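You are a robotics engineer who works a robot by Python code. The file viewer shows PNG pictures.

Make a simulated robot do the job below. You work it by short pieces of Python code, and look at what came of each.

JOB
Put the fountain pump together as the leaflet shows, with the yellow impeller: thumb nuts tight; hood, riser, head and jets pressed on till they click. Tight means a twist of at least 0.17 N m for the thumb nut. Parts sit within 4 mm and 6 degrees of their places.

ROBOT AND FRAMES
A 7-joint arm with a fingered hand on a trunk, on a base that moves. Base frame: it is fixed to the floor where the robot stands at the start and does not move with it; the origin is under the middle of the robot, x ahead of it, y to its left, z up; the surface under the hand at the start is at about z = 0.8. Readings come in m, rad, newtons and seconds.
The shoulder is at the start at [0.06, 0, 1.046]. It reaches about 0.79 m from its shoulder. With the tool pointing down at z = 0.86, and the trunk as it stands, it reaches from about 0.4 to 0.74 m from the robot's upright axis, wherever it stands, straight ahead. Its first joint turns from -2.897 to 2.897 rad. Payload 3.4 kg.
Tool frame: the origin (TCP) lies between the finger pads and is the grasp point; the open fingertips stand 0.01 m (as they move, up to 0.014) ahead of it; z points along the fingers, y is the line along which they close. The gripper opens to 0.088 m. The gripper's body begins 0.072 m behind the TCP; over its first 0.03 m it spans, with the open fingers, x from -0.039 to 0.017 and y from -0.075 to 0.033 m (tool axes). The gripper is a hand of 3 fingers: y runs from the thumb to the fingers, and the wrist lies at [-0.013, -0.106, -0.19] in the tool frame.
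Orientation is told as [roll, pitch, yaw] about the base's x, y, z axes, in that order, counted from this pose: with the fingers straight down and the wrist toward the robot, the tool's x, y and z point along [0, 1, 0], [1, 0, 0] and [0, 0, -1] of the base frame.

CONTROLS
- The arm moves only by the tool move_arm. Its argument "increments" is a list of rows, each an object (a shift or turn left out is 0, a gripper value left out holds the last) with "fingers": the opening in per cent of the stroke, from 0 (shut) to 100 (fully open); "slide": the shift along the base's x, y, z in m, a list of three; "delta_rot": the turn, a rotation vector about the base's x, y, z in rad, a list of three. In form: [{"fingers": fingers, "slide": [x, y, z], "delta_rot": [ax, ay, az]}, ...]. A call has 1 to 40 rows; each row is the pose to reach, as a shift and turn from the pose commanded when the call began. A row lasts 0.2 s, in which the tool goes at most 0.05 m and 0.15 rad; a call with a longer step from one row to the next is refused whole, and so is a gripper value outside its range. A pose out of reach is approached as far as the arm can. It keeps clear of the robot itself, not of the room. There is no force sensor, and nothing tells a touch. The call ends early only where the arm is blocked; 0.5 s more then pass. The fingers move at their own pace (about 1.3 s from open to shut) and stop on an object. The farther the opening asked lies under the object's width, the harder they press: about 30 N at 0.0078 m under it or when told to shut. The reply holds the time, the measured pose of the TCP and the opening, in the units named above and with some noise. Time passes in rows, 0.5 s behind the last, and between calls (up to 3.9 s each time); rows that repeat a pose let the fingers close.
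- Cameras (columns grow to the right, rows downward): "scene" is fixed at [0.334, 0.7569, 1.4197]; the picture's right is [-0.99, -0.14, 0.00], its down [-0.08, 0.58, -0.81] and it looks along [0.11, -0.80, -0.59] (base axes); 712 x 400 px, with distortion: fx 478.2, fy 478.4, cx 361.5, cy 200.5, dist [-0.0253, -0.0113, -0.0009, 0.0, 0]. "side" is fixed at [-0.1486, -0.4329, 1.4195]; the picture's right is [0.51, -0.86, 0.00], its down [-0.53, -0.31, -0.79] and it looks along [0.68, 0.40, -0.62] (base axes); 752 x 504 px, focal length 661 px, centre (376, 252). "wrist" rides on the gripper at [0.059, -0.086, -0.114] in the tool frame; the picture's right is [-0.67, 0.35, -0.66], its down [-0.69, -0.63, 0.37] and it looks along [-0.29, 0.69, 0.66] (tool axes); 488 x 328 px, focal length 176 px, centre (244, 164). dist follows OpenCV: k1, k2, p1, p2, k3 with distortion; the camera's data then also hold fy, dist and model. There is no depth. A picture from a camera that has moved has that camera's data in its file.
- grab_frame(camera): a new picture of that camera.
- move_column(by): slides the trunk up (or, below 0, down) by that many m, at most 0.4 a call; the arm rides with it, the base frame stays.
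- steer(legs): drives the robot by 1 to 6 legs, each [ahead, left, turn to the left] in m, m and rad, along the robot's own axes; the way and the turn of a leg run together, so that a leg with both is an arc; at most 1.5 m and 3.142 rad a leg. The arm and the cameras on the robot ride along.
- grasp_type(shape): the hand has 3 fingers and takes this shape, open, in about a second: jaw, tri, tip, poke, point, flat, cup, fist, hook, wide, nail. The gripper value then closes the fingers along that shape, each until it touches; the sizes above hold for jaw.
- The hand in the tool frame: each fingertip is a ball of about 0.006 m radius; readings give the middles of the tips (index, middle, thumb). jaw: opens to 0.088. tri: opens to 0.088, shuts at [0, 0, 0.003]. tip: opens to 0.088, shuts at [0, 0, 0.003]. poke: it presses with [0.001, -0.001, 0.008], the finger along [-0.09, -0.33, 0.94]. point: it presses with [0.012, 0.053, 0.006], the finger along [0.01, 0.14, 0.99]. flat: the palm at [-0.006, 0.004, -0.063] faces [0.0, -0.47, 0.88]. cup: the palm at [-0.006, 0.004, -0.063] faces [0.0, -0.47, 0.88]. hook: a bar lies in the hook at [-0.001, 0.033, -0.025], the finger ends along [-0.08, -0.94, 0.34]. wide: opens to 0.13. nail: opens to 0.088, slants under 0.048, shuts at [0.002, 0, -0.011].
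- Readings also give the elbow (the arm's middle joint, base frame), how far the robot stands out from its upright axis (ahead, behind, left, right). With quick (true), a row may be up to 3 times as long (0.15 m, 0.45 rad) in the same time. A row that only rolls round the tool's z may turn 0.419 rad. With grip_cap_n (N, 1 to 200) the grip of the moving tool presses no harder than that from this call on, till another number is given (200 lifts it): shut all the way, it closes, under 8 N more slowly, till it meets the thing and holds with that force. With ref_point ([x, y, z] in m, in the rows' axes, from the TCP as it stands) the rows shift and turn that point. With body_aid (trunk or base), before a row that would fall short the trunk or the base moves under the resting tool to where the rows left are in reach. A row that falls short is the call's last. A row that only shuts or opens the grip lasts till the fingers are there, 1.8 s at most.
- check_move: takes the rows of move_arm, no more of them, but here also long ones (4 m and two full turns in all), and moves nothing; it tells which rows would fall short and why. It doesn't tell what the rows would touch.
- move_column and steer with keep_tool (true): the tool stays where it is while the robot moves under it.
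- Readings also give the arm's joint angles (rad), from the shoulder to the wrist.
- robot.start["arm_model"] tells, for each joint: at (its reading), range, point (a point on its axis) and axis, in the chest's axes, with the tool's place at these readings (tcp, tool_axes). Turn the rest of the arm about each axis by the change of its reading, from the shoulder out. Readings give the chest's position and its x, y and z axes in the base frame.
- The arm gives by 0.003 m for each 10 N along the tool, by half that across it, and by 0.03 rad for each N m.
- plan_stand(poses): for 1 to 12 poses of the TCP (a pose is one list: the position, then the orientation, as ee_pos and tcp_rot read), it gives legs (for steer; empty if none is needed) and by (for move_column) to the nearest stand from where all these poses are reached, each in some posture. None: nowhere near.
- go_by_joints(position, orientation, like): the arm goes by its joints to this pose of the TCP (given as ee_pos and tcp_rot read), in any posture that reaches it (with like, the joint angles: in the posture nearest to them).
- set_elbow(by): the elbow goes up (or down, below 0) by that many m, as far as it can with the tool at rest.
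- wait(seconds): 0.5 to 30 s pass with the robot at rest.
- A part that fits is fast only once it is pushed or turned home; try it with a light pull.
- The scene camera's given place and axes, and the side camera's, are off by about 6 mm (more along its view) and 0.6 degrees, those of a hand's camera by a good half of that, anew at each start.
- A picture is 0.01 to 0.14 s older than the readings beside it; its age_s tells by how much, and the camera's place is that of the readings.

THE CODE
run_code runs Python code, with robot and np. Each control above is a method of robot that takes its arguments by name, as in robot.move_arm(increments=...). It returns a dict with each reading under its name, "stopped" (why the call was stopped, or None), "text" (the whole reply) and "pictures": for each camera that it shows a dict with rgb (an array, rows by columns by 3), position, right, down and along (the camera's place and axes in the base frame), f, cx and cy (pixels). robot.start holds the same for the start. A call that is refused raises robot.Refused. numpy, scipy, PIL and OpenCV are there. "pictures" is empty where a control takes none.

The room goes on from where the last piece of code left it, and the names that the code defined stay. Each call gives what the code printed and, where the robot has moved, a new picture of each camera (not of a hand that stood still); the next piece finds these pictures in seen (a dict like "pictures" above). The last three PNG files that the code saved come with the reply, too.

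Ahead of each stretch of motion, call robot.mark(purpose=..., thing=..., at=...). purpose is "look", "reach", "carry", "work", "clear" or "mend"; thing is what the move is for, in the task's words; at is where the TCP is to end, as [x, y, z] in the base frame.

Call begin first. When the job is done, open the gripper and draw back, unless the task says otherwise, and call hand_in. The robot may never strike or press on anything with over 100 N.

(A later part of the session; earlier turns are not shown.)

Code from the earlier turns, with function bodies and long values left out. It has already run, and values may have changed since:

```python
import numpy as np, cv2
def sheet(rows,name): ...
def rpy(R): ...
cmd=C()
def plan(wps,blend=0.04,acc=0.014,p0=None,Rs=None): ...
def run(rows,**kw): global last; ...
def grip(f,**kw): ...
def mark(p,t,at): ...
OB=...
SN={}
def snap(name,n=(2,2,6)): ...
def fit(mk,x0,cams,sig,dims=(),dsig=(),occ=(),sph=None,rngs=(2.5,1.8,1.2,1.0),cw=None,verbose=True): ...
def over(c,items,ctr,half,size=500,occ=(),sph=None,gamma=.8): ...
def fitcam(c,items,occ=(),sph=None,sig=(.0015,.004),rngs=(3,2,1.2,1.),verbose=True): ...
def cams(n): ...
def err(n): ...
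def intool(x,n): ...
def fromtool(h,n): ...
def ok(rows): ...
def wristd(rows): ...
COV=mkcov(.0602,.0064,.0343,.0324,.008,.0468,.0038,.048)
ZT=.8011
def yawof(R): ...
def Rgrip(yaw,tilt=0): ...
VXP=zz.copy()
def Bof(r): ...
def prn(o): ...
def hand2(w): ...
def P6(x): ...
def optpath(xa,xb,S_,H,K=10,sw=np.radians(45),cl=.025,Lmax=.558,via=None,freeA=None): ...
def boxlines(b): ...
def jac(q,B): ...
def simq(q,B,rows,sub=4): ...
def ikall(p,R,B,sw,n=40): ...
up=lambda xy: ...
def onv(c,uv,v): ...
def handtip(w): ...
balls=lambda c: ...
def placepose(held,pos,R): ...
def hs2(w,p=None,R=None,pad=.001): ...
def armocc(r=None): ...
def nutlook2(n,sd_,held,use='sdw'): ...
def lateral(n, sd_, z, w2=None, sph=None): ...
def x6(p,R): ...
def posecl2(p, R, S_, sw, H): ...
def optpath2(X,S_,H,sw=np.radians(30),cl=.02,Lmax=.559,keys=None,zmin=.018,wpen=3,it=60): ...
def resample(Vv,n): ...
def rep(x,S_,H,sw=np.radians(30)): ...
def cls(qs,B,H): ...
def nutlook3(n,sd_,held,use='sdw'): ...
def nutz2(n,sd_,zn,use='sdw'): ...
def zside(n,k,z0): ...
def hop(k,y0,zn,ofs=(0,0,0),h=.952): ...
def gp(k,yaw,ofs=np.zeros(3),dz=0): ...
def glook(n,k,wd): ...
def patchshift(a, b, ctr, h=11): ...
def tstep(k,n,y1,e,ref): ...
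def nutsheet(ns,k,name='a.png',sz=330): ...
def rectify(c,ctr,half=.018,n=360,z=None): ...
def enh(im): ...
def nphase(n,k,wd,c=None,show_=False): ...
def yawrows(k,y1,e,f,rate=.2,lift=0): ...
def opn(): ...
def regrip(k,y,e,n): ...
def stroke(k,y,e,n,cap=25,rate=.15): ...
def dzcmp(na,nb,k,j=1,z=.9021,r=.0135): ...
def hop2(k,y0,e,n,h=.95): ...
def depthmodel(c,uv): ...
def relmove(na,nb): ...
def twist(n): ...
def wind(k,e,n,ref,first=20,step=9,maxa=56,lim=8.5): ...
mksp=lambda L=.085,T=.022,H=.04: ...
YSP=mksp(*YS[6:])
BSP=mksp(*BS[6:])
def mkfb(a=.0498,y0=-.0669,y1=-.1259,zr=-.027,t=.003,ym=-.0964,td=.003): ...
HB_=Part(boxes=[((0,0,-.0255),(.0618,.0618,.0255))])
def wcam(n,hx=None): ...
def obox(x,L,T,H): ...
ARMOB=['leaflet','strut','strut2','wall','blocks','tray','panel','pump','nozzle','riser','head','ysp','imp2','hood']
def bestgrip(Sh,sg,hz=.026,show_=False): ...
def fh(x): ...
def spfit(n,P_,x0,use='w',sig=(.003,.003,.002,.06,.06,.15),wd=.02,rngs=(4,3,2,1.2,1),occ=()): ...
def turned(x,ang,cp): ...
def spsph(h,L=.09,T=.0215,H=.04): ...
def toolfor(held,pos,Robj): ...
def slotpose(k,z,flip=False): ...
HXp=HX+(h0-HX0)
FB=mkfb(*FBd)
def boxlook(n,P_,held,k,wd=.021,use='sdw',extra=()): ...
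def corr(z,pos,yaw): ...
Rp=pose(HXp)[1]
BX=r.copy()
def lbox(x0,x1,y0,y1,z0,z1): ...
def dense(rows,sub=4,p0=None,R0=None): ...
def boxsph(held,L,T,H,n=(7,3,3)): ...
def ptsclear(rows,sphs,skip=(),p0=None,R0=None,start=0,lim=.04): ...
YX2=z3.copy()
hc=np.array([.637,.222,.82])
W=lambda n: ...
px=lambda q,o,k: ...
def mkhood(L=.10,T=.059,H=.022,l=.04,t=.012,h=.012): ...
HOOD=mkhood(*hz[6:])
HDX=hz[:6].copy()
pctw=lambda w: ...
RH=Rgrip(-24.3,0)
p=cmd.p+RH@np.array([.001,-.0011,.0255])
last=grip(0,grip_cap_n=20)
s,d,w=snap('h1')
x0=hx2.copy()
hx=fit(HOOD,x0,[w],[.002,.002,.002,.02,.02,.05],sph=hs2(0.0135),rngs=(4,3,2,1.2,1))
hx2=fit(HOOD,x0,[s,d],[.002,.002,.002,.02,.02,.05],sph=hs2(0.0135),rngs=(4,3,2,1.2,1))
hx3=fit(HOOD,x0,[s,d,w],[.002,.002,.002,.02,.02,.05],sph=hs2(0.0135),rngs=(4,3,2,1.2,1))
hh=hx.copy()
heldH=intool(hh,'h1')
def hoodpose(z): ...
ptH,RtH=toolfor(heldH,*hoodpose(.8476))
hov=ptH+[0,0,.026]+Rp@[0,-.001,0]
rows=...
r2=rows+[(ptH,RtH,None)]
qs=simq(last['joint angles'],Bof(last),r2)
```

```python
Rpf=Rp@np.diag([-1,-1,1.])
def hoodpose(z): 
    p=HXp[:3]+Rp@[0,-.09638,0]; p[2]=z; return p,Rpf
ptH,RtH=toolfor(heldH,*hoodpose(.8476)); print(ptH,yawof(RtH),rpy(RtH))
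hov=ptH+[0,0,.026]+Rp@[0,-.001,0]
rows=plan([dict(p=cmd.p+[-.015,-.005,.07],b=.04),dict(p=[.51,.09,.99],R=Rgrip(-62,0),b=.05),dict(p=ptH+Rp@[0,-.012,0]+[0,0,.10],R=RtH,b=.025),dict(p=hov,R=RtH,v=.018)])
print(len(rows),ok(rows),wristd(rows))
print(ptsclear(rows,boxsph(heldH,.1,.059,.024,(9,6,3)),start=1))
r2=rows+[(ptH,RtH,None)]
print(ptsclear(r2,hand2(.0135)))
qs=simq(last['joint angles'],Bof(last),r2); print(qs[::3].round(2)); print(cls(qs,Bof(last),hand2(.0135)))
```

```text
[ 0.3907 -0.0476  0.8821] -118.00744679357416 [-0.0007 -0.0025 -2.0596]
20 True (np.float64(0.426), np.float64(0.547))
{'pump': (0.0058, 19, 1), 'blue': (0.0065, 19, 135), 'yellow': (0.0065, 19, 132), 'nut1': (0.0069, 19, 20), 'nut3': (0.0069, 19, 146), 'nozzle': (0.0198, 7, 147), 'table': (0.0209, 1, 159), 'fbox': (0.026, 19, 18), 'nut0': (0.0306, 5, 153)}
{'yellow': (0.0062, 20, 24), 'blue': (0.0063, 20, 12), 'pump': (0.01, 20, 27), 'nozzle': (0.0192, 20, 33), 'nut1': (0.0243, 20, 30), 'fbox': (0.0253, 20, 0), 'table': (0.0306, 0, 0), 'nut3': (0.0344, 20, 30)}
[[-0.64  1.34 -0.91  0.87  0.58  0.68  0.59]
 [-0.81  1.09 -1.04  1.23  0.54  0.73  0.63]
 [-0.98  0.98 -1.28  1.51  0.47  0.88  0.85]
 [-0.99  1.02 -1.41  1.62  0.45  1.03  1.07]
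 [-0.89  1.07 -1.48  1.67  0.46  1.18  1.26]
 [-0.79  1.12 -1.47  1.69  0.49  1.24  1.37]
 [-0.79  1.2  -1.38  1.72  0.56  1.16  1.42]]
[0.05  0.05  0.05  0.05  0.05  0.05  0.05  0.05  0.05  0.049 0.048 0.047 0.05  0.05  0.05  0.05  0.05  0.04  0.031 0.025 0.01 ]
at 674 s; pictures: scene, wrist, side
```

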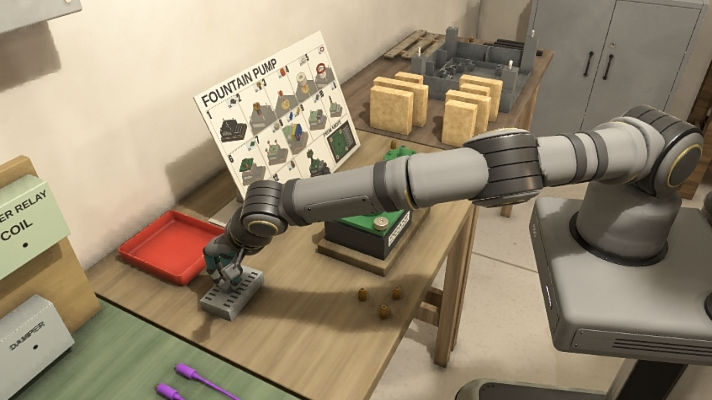

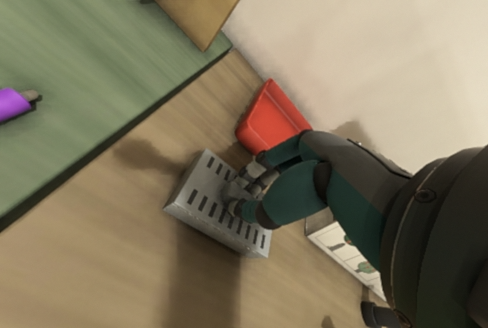

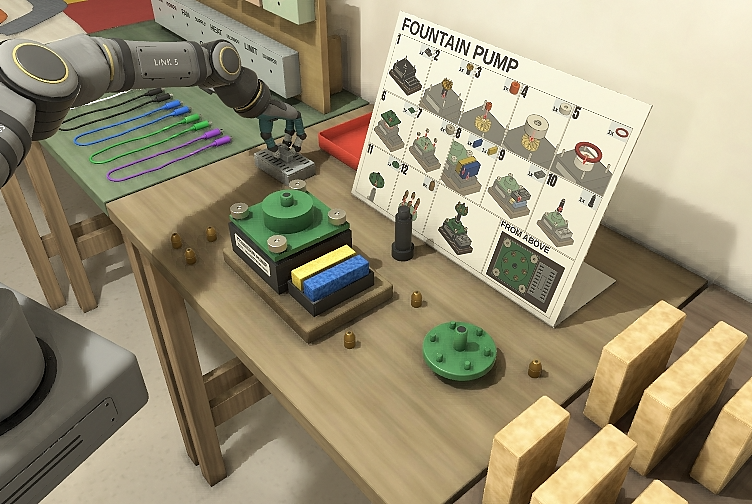

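```python
hov=ptH+[0,0,.029]+Rp@[0,-.002,0]
rows=plan([dict(p=cmd.p+[-.015,-.005,.07],b=.04),dict(p=[.51,.09,.992],R=Rgrip(-62,0),b=.05),dict(p=ptH+Rp@[0,-.012,0]+[0,0,.102],R=RtH,b=.025),dict(p=hov,R=RtH,v=.018)])
assert ok(rows)
mark('carry','hood',ptH)
last=run(rows)
def hoodlook(n,held,extra=(),show_=True):
    s,d,w=snap(n);print('err',(err(n)*1e3).round(1));sph=np.vstack([hs2(.0135),armocc()[:-4]]);x0=fromtool(held,n)
    w2=fitcam(w,[(COV,VXP)],[(HOOD,x0),(HB_,HXp)],hs2(.0135),sig=(.0012,.003));SN[n]['w2']=w2
    oc=[(FB,HXp),(HB_,HXp),(COV,VXP)]+list(extra); out=[]
    for cc in ([d],[w2],[s,d,w2]):
        z=fit(HOOD,x0,cc,[.002,.002,.002,.03,.03,.04],sph=sph,occ=oc,rngs=(4,3,2,1.2,1),verbose=False)
        print(len(cc),'local mm',(((z[:3]-HXp[:3])@Rp-[0,-.09638,-.875])*1e3).round(1),'yaw',round((np.degrees(z[5]-HXp[5])+90)%180-90,1),'tilt',np.degrees(Rp.T@np.r_[z[3:5],0])[:2].round(1))
    ctr=HXp[:3]+Rp@[0,-.096,-.005]
    if show_: sheet([[over(c,[(HOOD,z),(FB,HXp)],ctr,.07,500,sph=sph,occ=oc[1:],gamma=.65) for c in (s,d,w2)]],'a.png')
    return z
z=hoodlook('h2',heldH,extra=[(YSP,YX2),(BSP,BX)])
print(intool(z,'h2'))
```

```text
t 678.1 ee [0.3913, -0.0494, 0.9116] err mm [1.3 0.1 0.5] rot err [0.001 0.001 0.001] w 0.0079 stopped None
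   q [-0.782, 1.223, -1.388, 1.716, 0.59, 1.171, 1.401] elbow [0.2081, 0.2595, 1.1561] chest z 1.0752 tips [[0.0027, 0.0091, 0.0038], [-0.0094, 0.0087, 0.0022], [-0.0014, -0.0128, 0.0019]]
err [1.3 0.5 0.9]
cam [-1.1  1.2  1.3 -0.5 -3.8 -0.6] n 239 med px 0.19
1 local mm [ -3.4  -1.1 878.2] yaw -7.6 tilt [3.4 1.1]
1 local mm [  0.7   0.7 879.7] yaw -3.8 tilt [2.7 0.4]
3 local mm [ -2.5   0.6 877.1] yaw -7.7 tilt [4.  0.9]
(array([-0.0058, -0.0035,  0.035 ]), array([[-0.9997,  0.0035,  0.0246],
       [ 0.0051,  0.9977,  0.0681],
       [-0.0243,  0.0682, -0.9974]]))
at 678 s; pictures: scene, wrist, side, a.png
```

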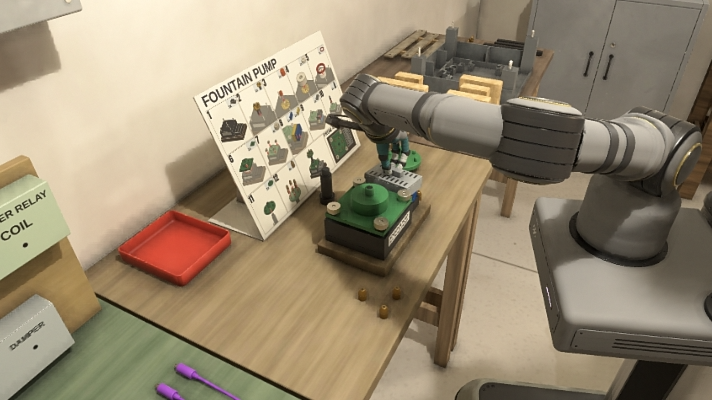

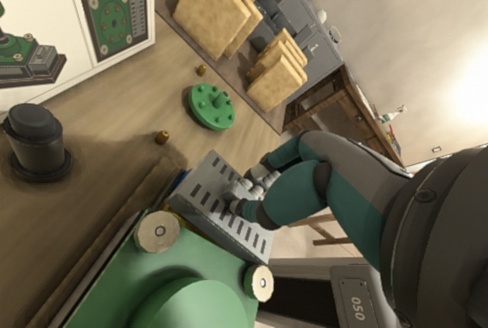

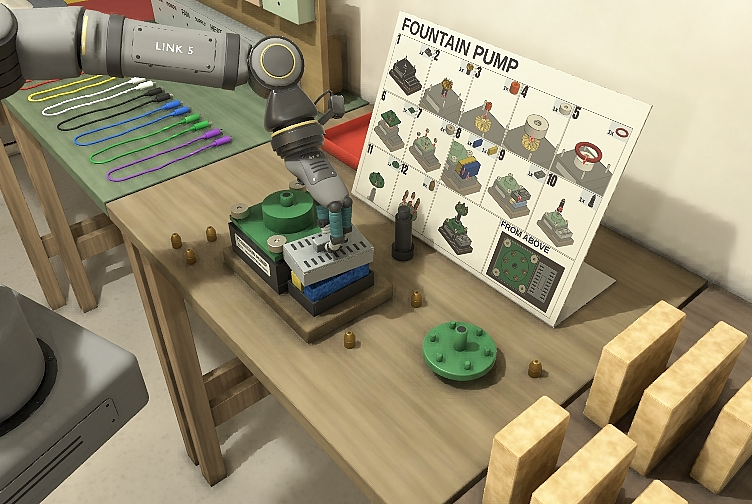

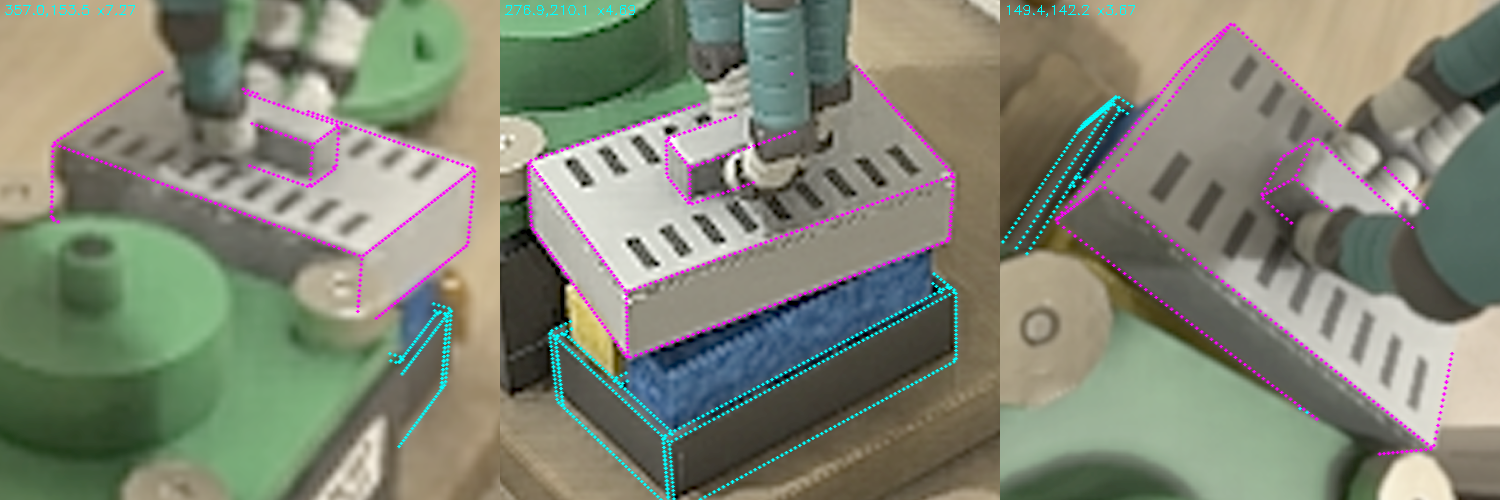

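```python
z=fit(HOOD,z,[cams('h2')[0],cams('h2')[1],SN['h2']['w2']],[.002,.002,.002,.03,.03,.04],sph=np.vstack([hs2(.0135),armocc()[:-4]]),occ=[(FB,HXp),(HB_,HXp),(COV,VXP)],rngs=(2,1.2,1))
p1,R1=corr(z,hoodpose(.8735)[0],HXp[5]); print(p1-cmd.p,rpy(R1))
rows=plan([dict(p=p1,R=R1,v=.015)])
print(len(rows),ptsclear(rows,hand2(.0135)))
held2=intool(z,'h2')
last=run(rows)
z=hoodlook('h3',held2,extra=[(YSP,YX2),(BSP,BX)])
print(intool(z,'h3'))
```

```text
fit [ 0.3878 -0.0432  0.877 ] tilt [  4.1  -0.6 152.2] dims [] sd mm [0.1  0.09 0.08] [0.1 0.2 0.1] n [148, 300, 272]
[ 0.003   0.0014 -0.0032] [ 0.0247 -0.0709 -1.9248]
5 {'nozzle': (0.0232, 4, 31), 'pump': (0.0233, 4, 24), 'nut1': (0.0301, 4, 27), 'yellow': (0.0312, 4, 24), 'blue': (0.0327, 4, 12), 'nut3': (0.0365, 4, 27)}
t 679.4 ee [0.392, -0.0476, 0.9081] err mm [-1.   0.5  0.2] rot err [-0.003 -0.005  0.004] w 0.0079 stopped None
   q [-0.866, 1.243, -1.389, 1.791, 0.569, 1.038, 1.351] elbow [0.1938, 0.2774, 1.1544] chest z 1.0752 tips [[0.0021, 0.0081, 0.0029], [-0.0097, 0.0077, 0.0033], [-0.0001, -0.0124, 0.002]]
err [ 0.2  1.2 -0.2]
cam [-0.1  0.2  1.4 -2.  -3.2 -2.3] n 247 med px 0.18
1 local mm [ -1.3  -1.6 874.2] yaw -6.2 tilt [-0.6  0.3]
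1 local mm [ -0.8  -0.2 873.1] yaw -6.7 tilt [-0.1  1.4]
3 local mm [ -0.6  -0.2 873.1] yaw -6.0 tilt [-0.2  0.4]
(array([-0.0054, -0.0033,  0.0344]), array([[-0.994 , -0.1037,  0.0344],
       [-0.1012,  0.9926,  0.0673],
       [-0.0411,  0.0635, -0.9971]]))
at 679 s; pictures: scene, wrist, side, a.png
```

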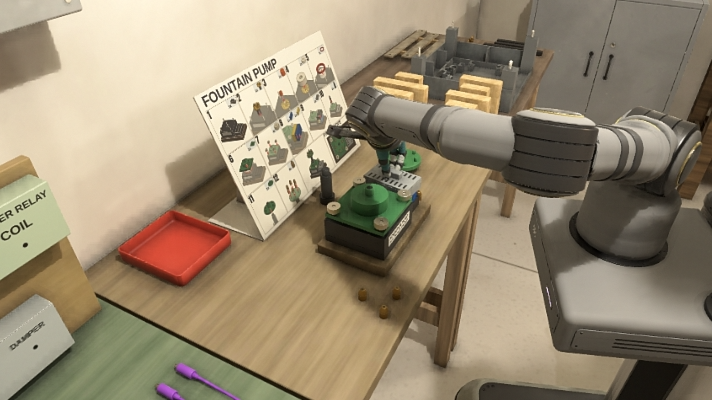

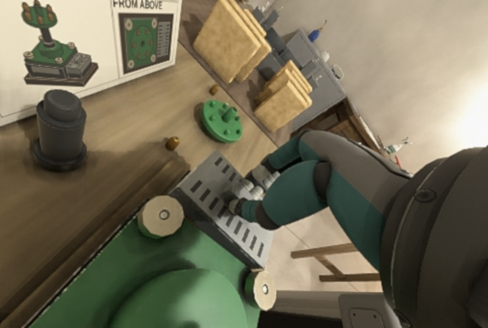

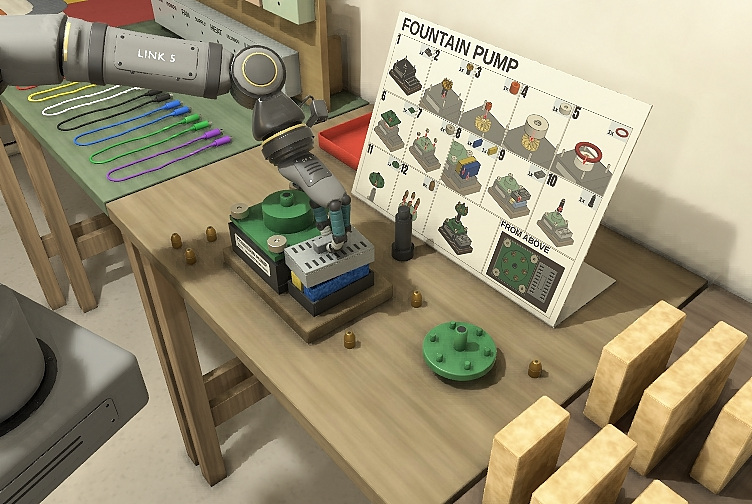

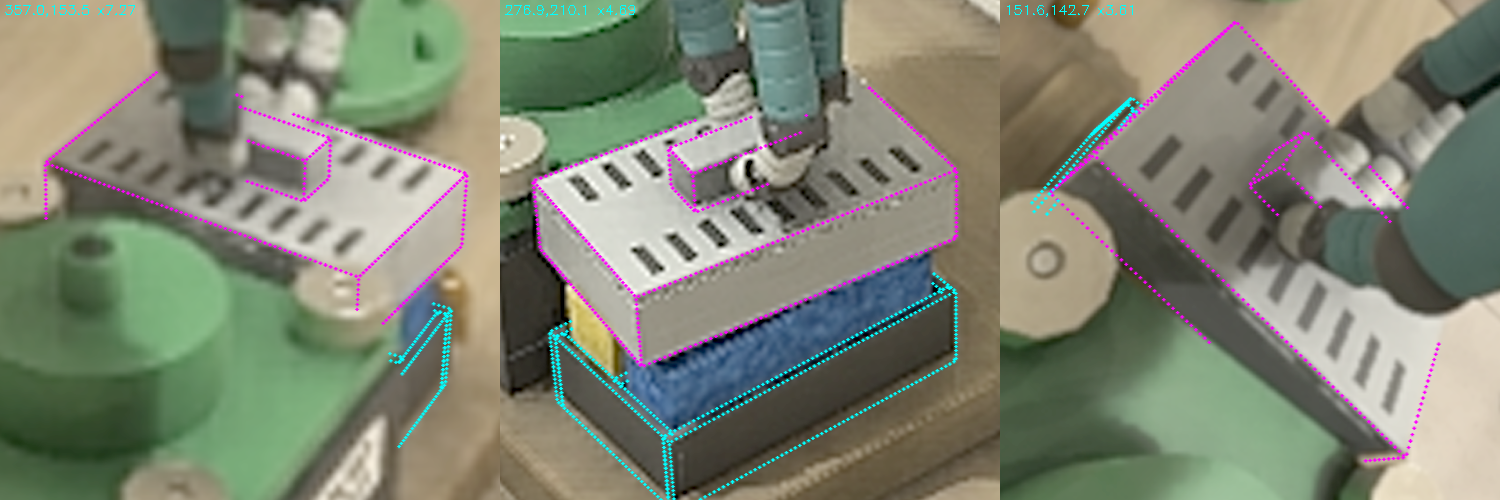

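```python
held3=intool(z,'h3')
mark('carry','hood',ptH)
last=grip(pctw(.0092),grip_cap_n=20)
z=hoodlook('h4',held3,extra=[(YSP,YX2),(BSP,BX)])
print(intool(z,'h4'))
```

```text
t 680.2 ee [0.392, -0.0477, 0.9078] err mm [-1.   0.4 -0.1] rot err [-0.003 -0.001  0.004] w 0.0116 stopped None
   q [-0.866, 1.244, -1.389, 1.791, 0.569, 1.037, 1.351] elbow [0.1974, 0.2752, 1.1534] chest z 1.0752 tips [[0.0022, 0.0097, 0.0032], [-0.0108, 0.01, 0.0026], [-0.0004, -0.0141, 0.0018]]
err [ 0.2  1.2 -0.5]
cam [-0.2  0.4  1.5 -2.7 -3.1 -2. ] n 252 med px 0.19
1 local mm [ -0.1  -2.  873.6] yaw -4.8 tilt [-1.5 -1.8]
1 local mm [ -1.    0.2 872.7] yaw -6.4 tilt [-0.6  0.4]
3 local mm [  0.8  -0.7 872.3] yaw -4.9 tilt [-1.4 -2. ]
(array([-0.004 , -0.0029,  0.0349]), array([[-0.9964, -0.0841, -0.0074],
       [-0.0844,  0.9953,  0.0481],
       [ 0.0034,  0.0485, -0.9988]]))
at 680 s; pictures: scene, wrist, side, a.png
```

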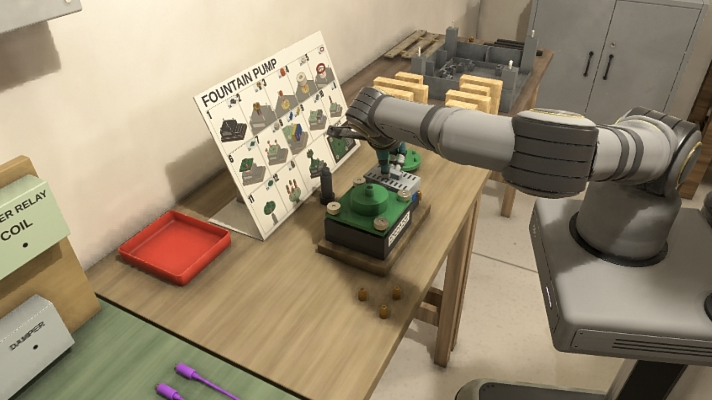

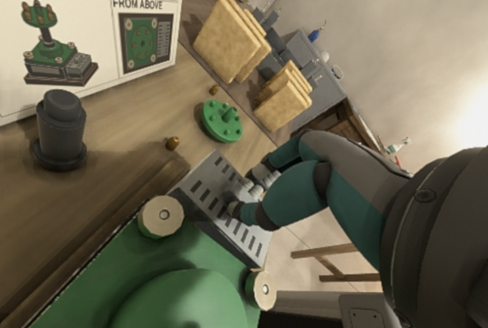

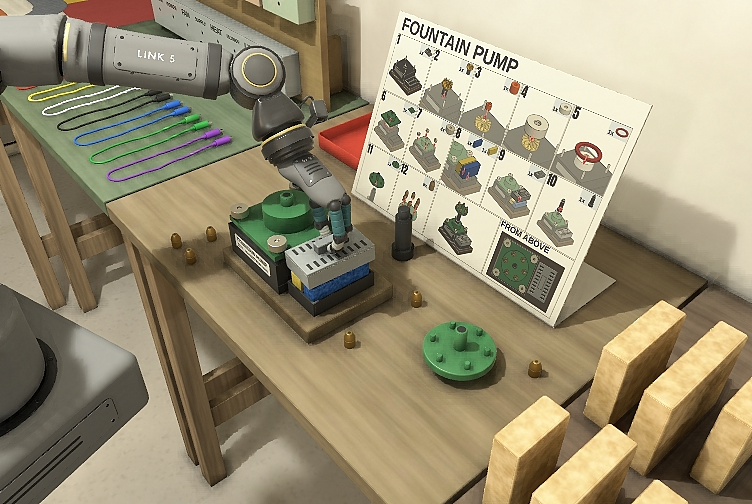

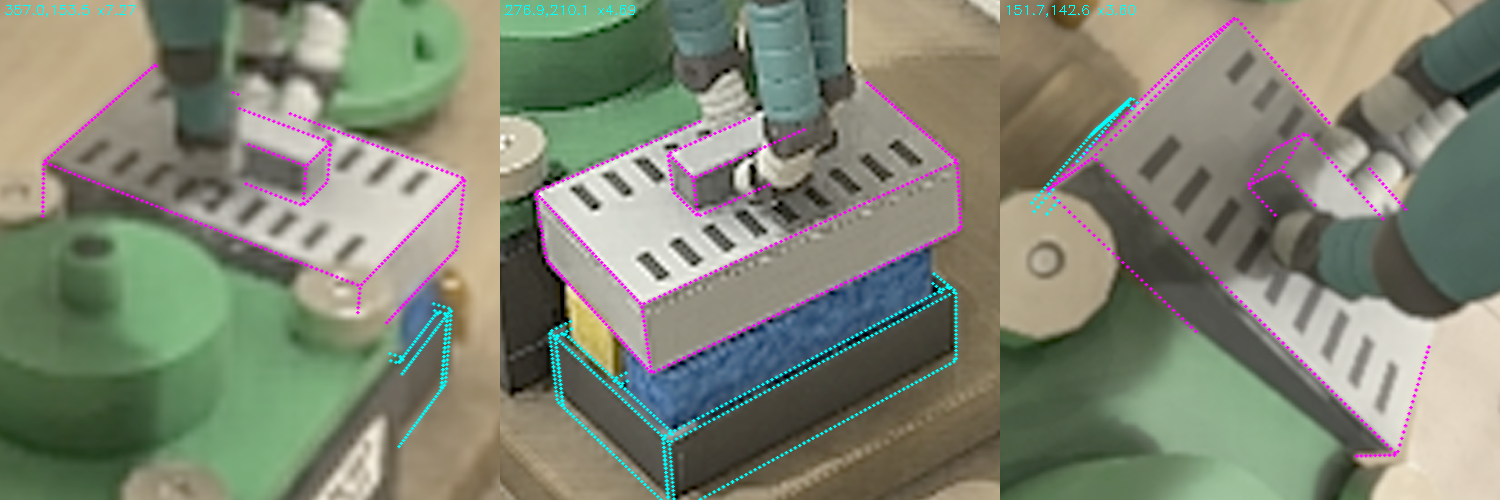

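```python
held4=intool(z,'h4')
p1,R1=corr(z,hoodpose(.8700)[0],HXp[5]); print(p1-cmd.p,rpy(R1))
rows=plan([dict(p=p1,R=R1,v=.015)])
last=run(rows)
z=hoodlook('h5',held4,extra=[(YSP,YX2),(BSP,BX)])
print(intool(z,'h5'))
```

```text
[ 0.0007 -0.     -0.0025] [-0.0098 -0.0472 -1.8368]
t 681.5 ee [0.3944, -0.0479, 0.9053] err mm [ 0.7  0.2 -0.1] rot err [0.    0.004 0.005] w 0.0101 stopped None
   q [-0.857, 1.204, -1.368, 1.806, 0.56, 0.993, 1.257] elbow [0.1937, 0.2726, 1.1601] chest z 1.0752 tips [[0.0049, 0.0104, 0.0029], [-0.0084, 0.0088, 0.0033], [0.0009, -0.0128, 0.0024]]
err [ 0.4  1.7 -0.4]
cam [-0.6 -0.4  0.9 -2.9 -3.8 -0.6] n 218 med px 0.18
1 local mm [  0.6  -1.5 871.5] yaw 0.9 tilt [-1.4 -0.1]
1 local mm [  1.6   0.3 870.1] yaw 0.9 tilt [-0.6 -0.4]
3 local mm [  1.6  -0.1 870.3] yaw 0.8 tilt [-1.2 -0.3]
(array([-0.0024, -0.0021,  0.0347]), array([[-0.9972, -0.0723, -0.0169],
       [-0.0728,  0.997 ,  0.025 ],
       [ 0.015 ,  0.0261, -0.9995]]))
at 681 s; pictures: scene, wrist, side, a.png
```

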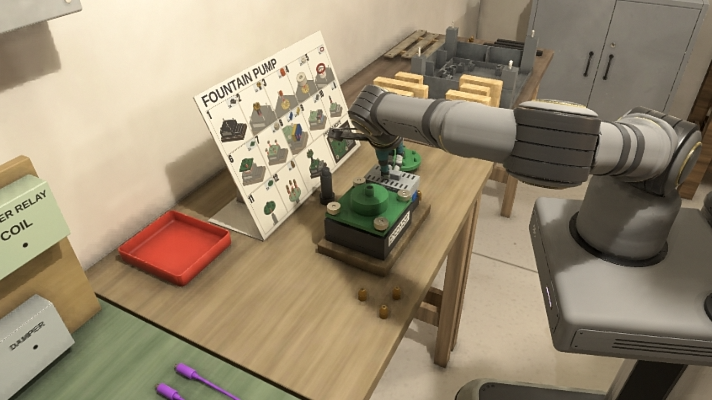

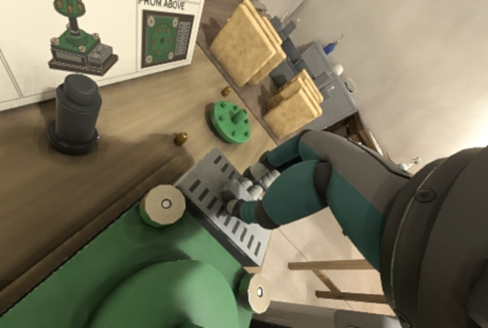

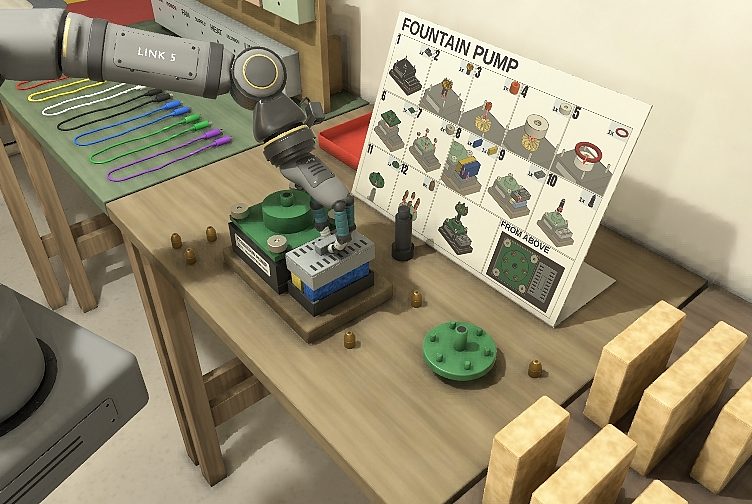

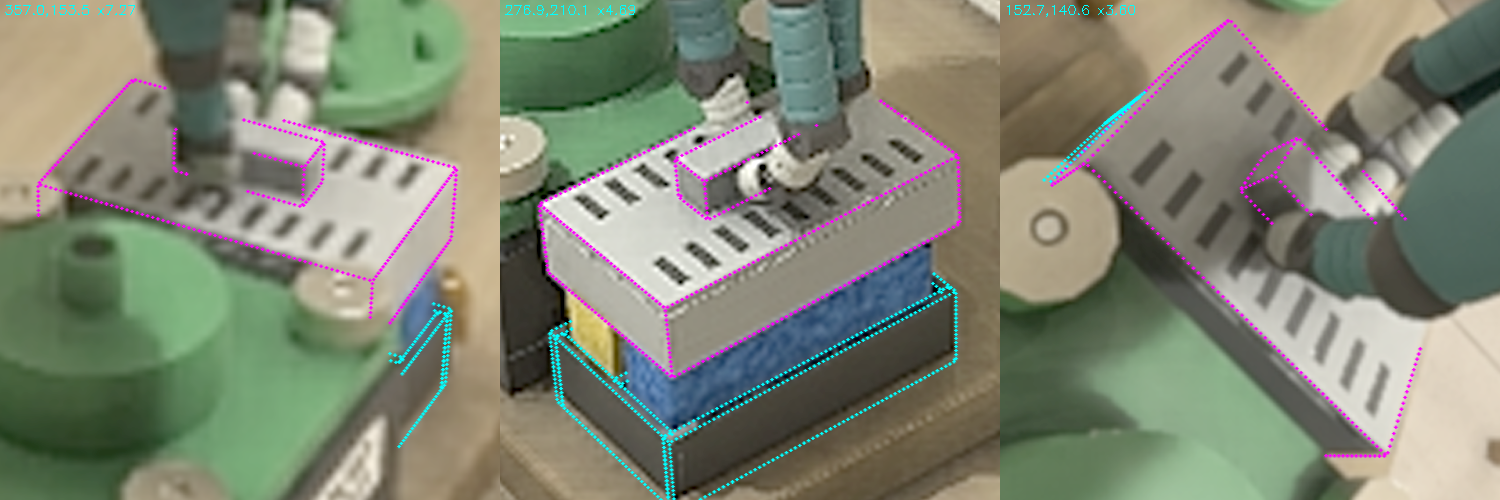

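```python
held5=intool(z,'h5')
p1,R1=corr(z,hoodpose(.8690)[0]+Rp@[-.0004,-.0002,0],HXp[5]); print(p1-cmd.p,rpy(R1))
rows=[(p1,R1,None)]+plan([dict(p=p1+[0,0,-.008],v=.003)],p0=p1,Rs=R1)
last=run(rows)
z=hoodlook('h6',held5,extra=[(YSP,YX2),(BSP,BX)])
print(intool(z,'h6'))
```

```text
[-0.002  -0.0002 -0.0013] [-0.0139 -0.0253 -1.8508]
t 682.9 ee [0.3918, -0.0499, 0.8958] err mm [ 0.1 -1.5 -0.2] rot err [-0.001  0.     0.003] w 0.0104 stopped None
   q [-0.838, 1.199, -1.346, 1.812, 0.579, 0.981, 1.257] elbow [0.1982, 0.2683, 1.1619] chest z 1.0752 tips [[0.0048, 0.0105, 0.0041], [-0.0084, 0.0088, 0.0033], [0.0004, -0.0135, 0.0033]]
err [-0.3 -0.5  0.6]
cam [-1.7  0.6  0.9 -0.9 -2.9 -1. ] n 218 med px 0.19
1 local mm [ -1.9  -3.4 862.5] yaw 1.0 tilt [-0.5  0.7]
1 local mm [ -0.4  -1.6 860.9] yaw -0.7 tilt [-0.2  3. ]
3 local mm [ -0.8  -1.6 860.8] yaw 1.0 tilt [-0.1  0.5]
(array([-0.0028, -0.0031,  0.0358]), array([[-0.9985, -0.0546, -0.0045],
       [-0.0547,  0.9982,  0.0238],
       [ 0.0032,  0.024 , -0.9997]]))
at 683 s; pictures: scene, wrist, side, a.png
```

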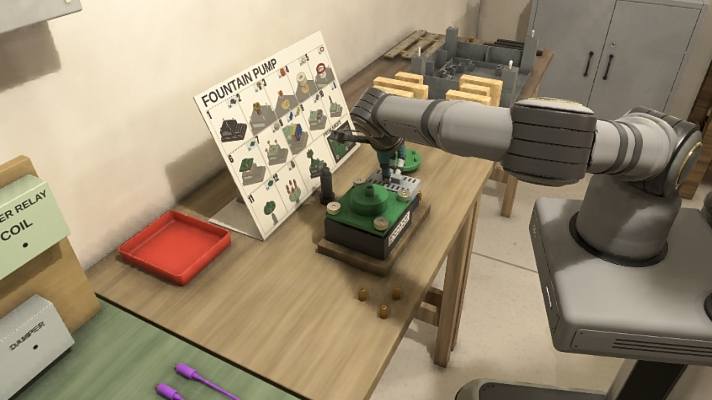

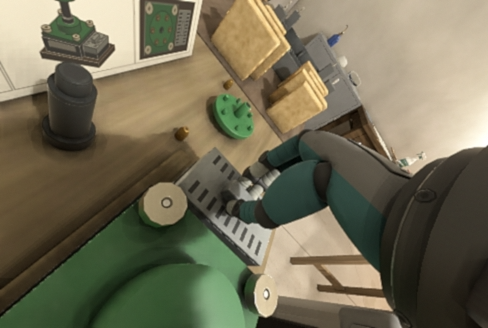

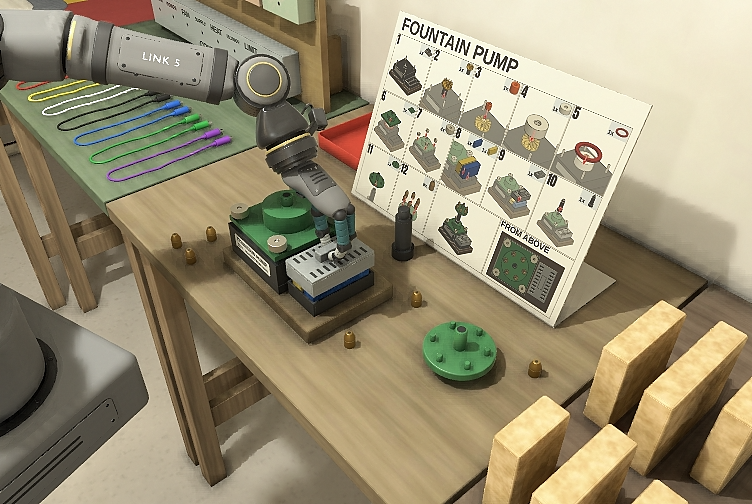

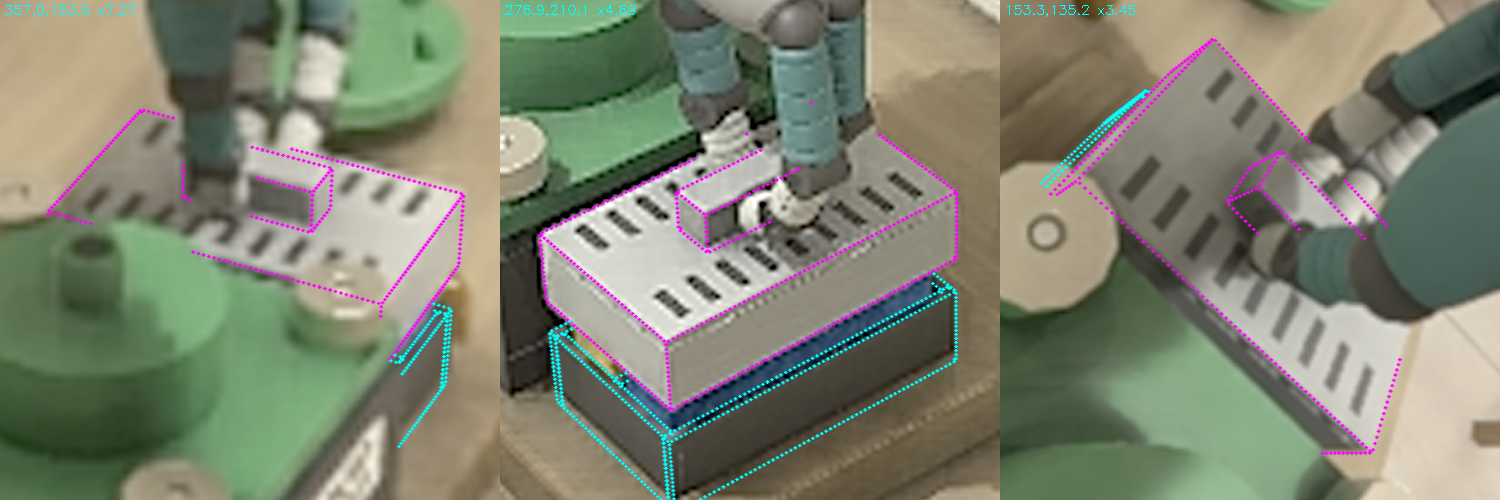

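```python
held6=intool(z,'h6')
p1,R1=corr(z,hoodpose(.8480)[0]+Rp@[-.0002,-.0003,0],HXp[5]); print(p1-cmd.p,rpy(R1))
rows=plan([dict(p=cmd.p+(p1-cmd.p)*[1,1,.5],R=R1,v=.004,b=.002),dict(p=p1,v=.004)])
last=run(rows)
z=hoodlook('h7',held6,extra=[(YSP,YX2),(BSP,BX)])
print(intool(z,'h7'))
```

```text
[ 0.0006  0.001  -0.0128] [-0.0049 -0.0242 -1.8682]
t 684.4 ee [0.3927, -0.0489, 0.8846] err mm [ 0.4 -1.6  1.3] rot err [ 0.003 -0.001  0.006] w 0.0102 stopped None
   q [-0.829, 1.22, -1.321, 1.81, 0.599, 0.967, 1.285] elbow [0.1979, 0.27, 1.1576] chest z 1.0753 tips [[0.0037, 0.0107, 0.0037], [-0.0101, 0.0097, 0.0037], [0.0007, -0.0134, 0.0019]]
err [ 0.2 -0.6  2.1]
cam [-1.3  1.3  1.4 -1.4 -0.8 -1. ] n 289 med px 0.18
1 local mm [ -1.4  -2.  850.4] yaw -0.0 tilt [-0.1  0.5]
1 local mm [  0.2  -0.1 849.9] yaw -2.2 tilt [1.3 2.4]
3 local mm [ -0.6  -0.8 849.3] yaw -0.1 tilt [0.4 0.3]
(array([-0.0037, -0.0025,  0.036 ]), array([[-0.9984, -0.0559, -0.0021],
       [-0.0559,  0.998 ,  0.0291],
       [ 0.0005,  0.0291, -0.9996]]))
at 684 s; pictures: scene, wrist, side, a.png
```

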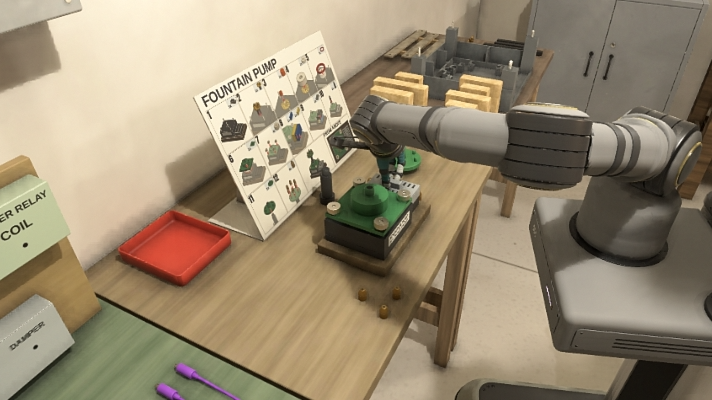

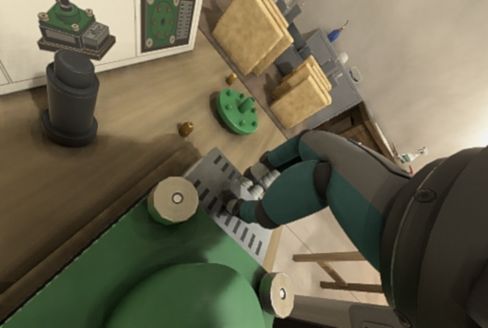

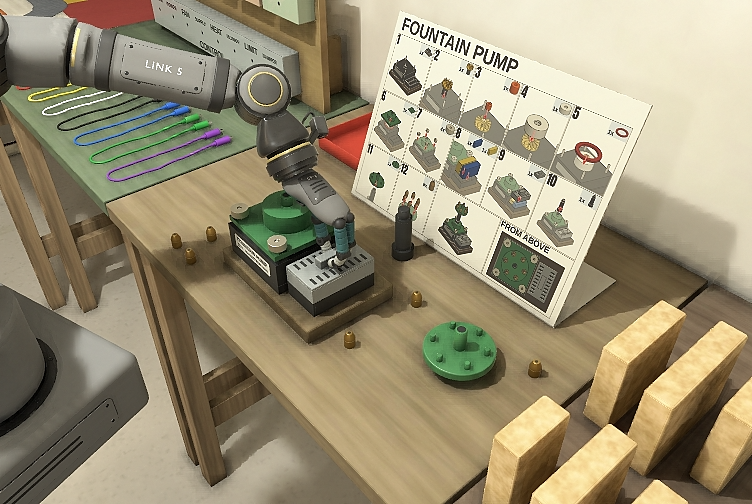

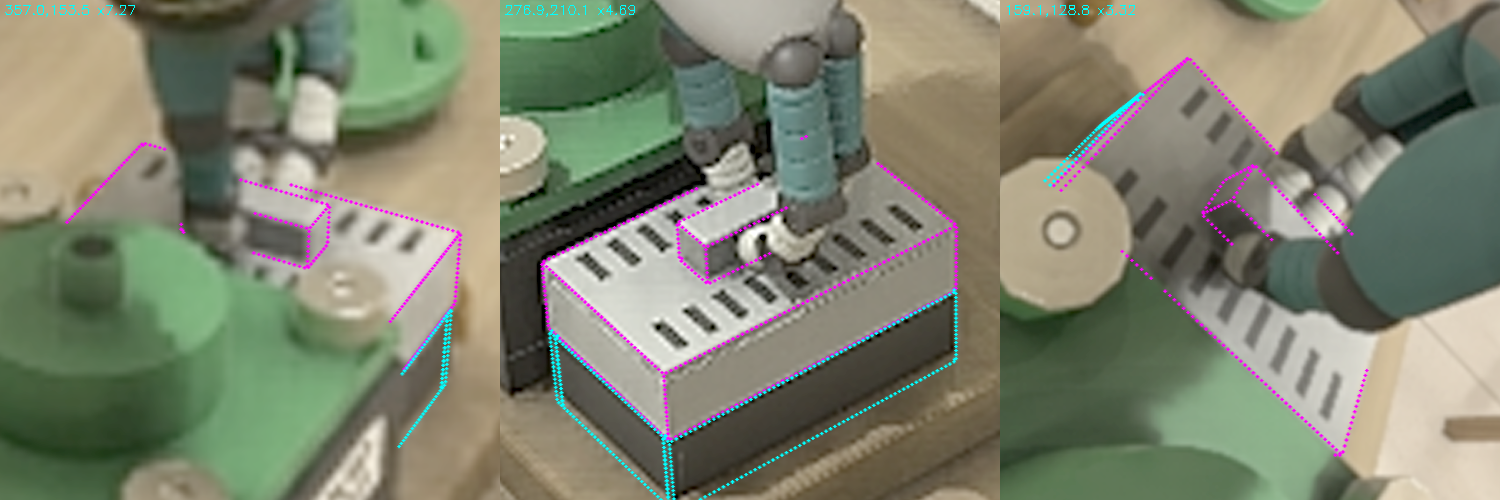

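```python
held7=intool(z,'h7'); pH0=cmd.p.copy(); z7=z.copy()
mark('work','hood',cmd.p+[0,0,-.004])
rows=[(pH0+Rp@[.0003,.0004,0]+[0,0,-dz],cmd.R,None) for dz in (.002,.004,.006,.0075,.009)]
last=run(rows)
s,d,w=snap('h8')
hl=intool(z7+[0,0,-.0015,0,0,0],'h8')
z=hoodlook('h8',hl,extra=[(YSP,YX2),(BSP,BX)])
print(intool(z,'h8'))
```

```text
t 686.0 ee [0.3923, -0.0487, 0.8835] err mm [-0.4 -1.6  9.2] rot err [ 0.003 -0.007  0.003] w 0.0115 stopped None
   q [-0.827, 1.22, -1.316, 1.808, 0.602, 0.96, 1.29] elbow [0.1996, 0.268, 1.1568] chest z 1.0757 tips [[0.0052, 0.0091, 0.003], [-0.0091, 0.0087, 0.0026], [0.0007, -0.0134, 0.0019]]
err [-0.1 -0.9  8.9]
cam [-0.3  0.9 -0.  -2.  -1.1 -0. ] n 218 med px 0.17
1 local mm [ -1.3  -1.9 850.2] yaw -0.0 tilt [-0.1  0.5]
1 local mm [  0.   -0.1 849.5] yaw -0.4 tilt [ 1.5 -0.3]
3 local mm [ -0.4  -0.8 849.3] yaw -0.2 tilt [0.4 0.2]
(array([-0.0039, -0.0023,  0.0339]), array([[-0.9983, -0.0574,  0.007 ],
       [-0.0572,  0.998 ,  0.0268],
       [-0.0086,  0.0264, -0.9996]]))
at 686 s; pictures: scene, wrist, side, a.png
```

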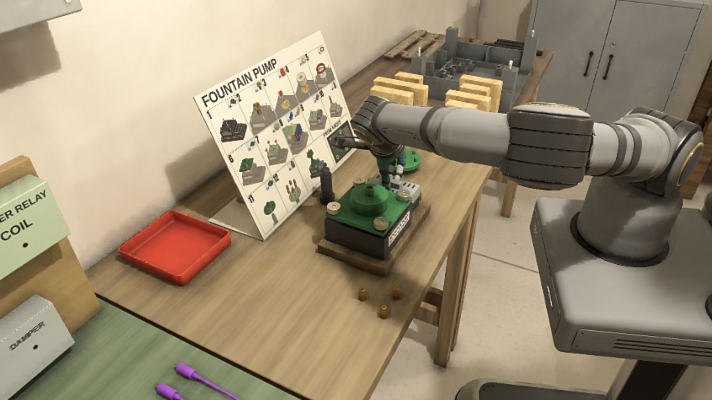

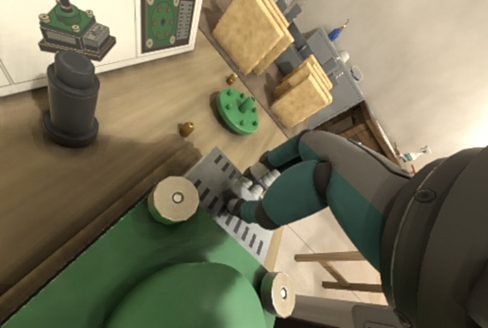

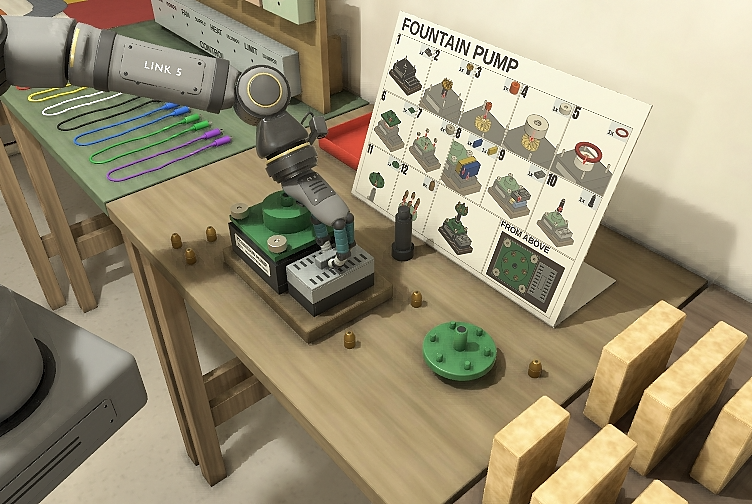

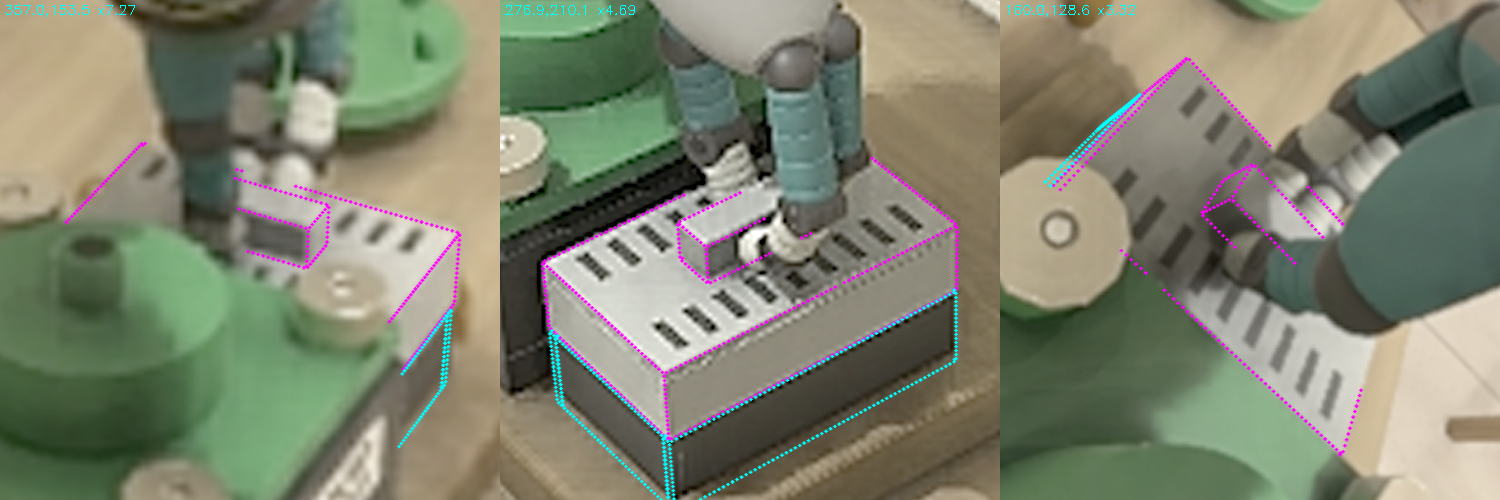

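```python
z8=z.copy(); ee8=np.array(last['ee_pos'])
pp=cmd.p.copy(); pp[2]=0.8842
rows=[(pp+[0,0,dz],cmd.R,None) for dz in (-.005,-.001,.0015,.0035)]
last=run(rows)
s,d,w=snap('h9')
z=hoodlook('h9',intool(z8,'h9'),extra=[(YSP,YX2),(BSP,BX)])
print(intool(z,'h9'))
for n in ('h7','h8','h9'):
    s,d,w=cams(n); fit(COV,VXP,[s,d],[.002,.002,.002,.02,.02,.02],sph=np.vstack([hs2(.0135),armocc()[:-4]]),rngs=(2,1.2,1))
```

```text
t 687.5 ee [0.3925, -0.0488, 0.8837] err mm [-0.2 -1.7 -4. ] rot err [0.003 0.001 0.005] w 0.0111 stopped None
   q [-0.833, 1.234, -1.335, 1.805, 0.616, 0.983, 1.272] elbow [0.2013, 0.2721, 1.1553] chest z 1.0755 tips [[0.0044, 0.0104, 0.003], [-0.0099, 0.0092, 0.0028], [0.001, -0.0116, 0.0025]]
err [ 0.7 -0.6 -2.8]
cam [-0.2  1.   1.2  0.7 -1.4 -2. ] n 281 med px 0.16
1 local mm [ -1.5  -2.2 850.5] yaw -0.1 tilt [-0.   0.5]
1 local mm [ -0.3  -0.1 849.5] yaw -0.5 tilt [ 1.3 -0.1]
3 local mm [ -0.5  -0.7 849.3] yaw -0.2 tilt [0.5 0.2]
(array([-0.0043, -0.0021,  0.0356]), array([[-0.9983, -0.0579, -0.0044],
       [-0.058 ,  0.9978,  0.0307],
       [ 0.0026,  0.0309, -0.9995]]))
fit [0.4228 0.0456 0.8816] tilt [ -0.2   0.2 -20.7] dims [] sd mm [0.14 0.15 0.11] [0.1 0.2 0.2] n [329, 325]
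fit [0.4228 0.0456 0.8816] tilt [ -0.2   0.2 -20.7] dims [] sd mm [0.14 0.15 0.11] [0.1 0.2 0.2] n [334, 322]
fit [0.4228 0.0456 0.8816] tilt [ -0.1   0.2 -20.7] dims [] sd mm [0.14 0.15 0.11] [0.1 0.2 0.2] n [334, 321]
at 687 s; pictures: scene, wrist, side, a.png
```

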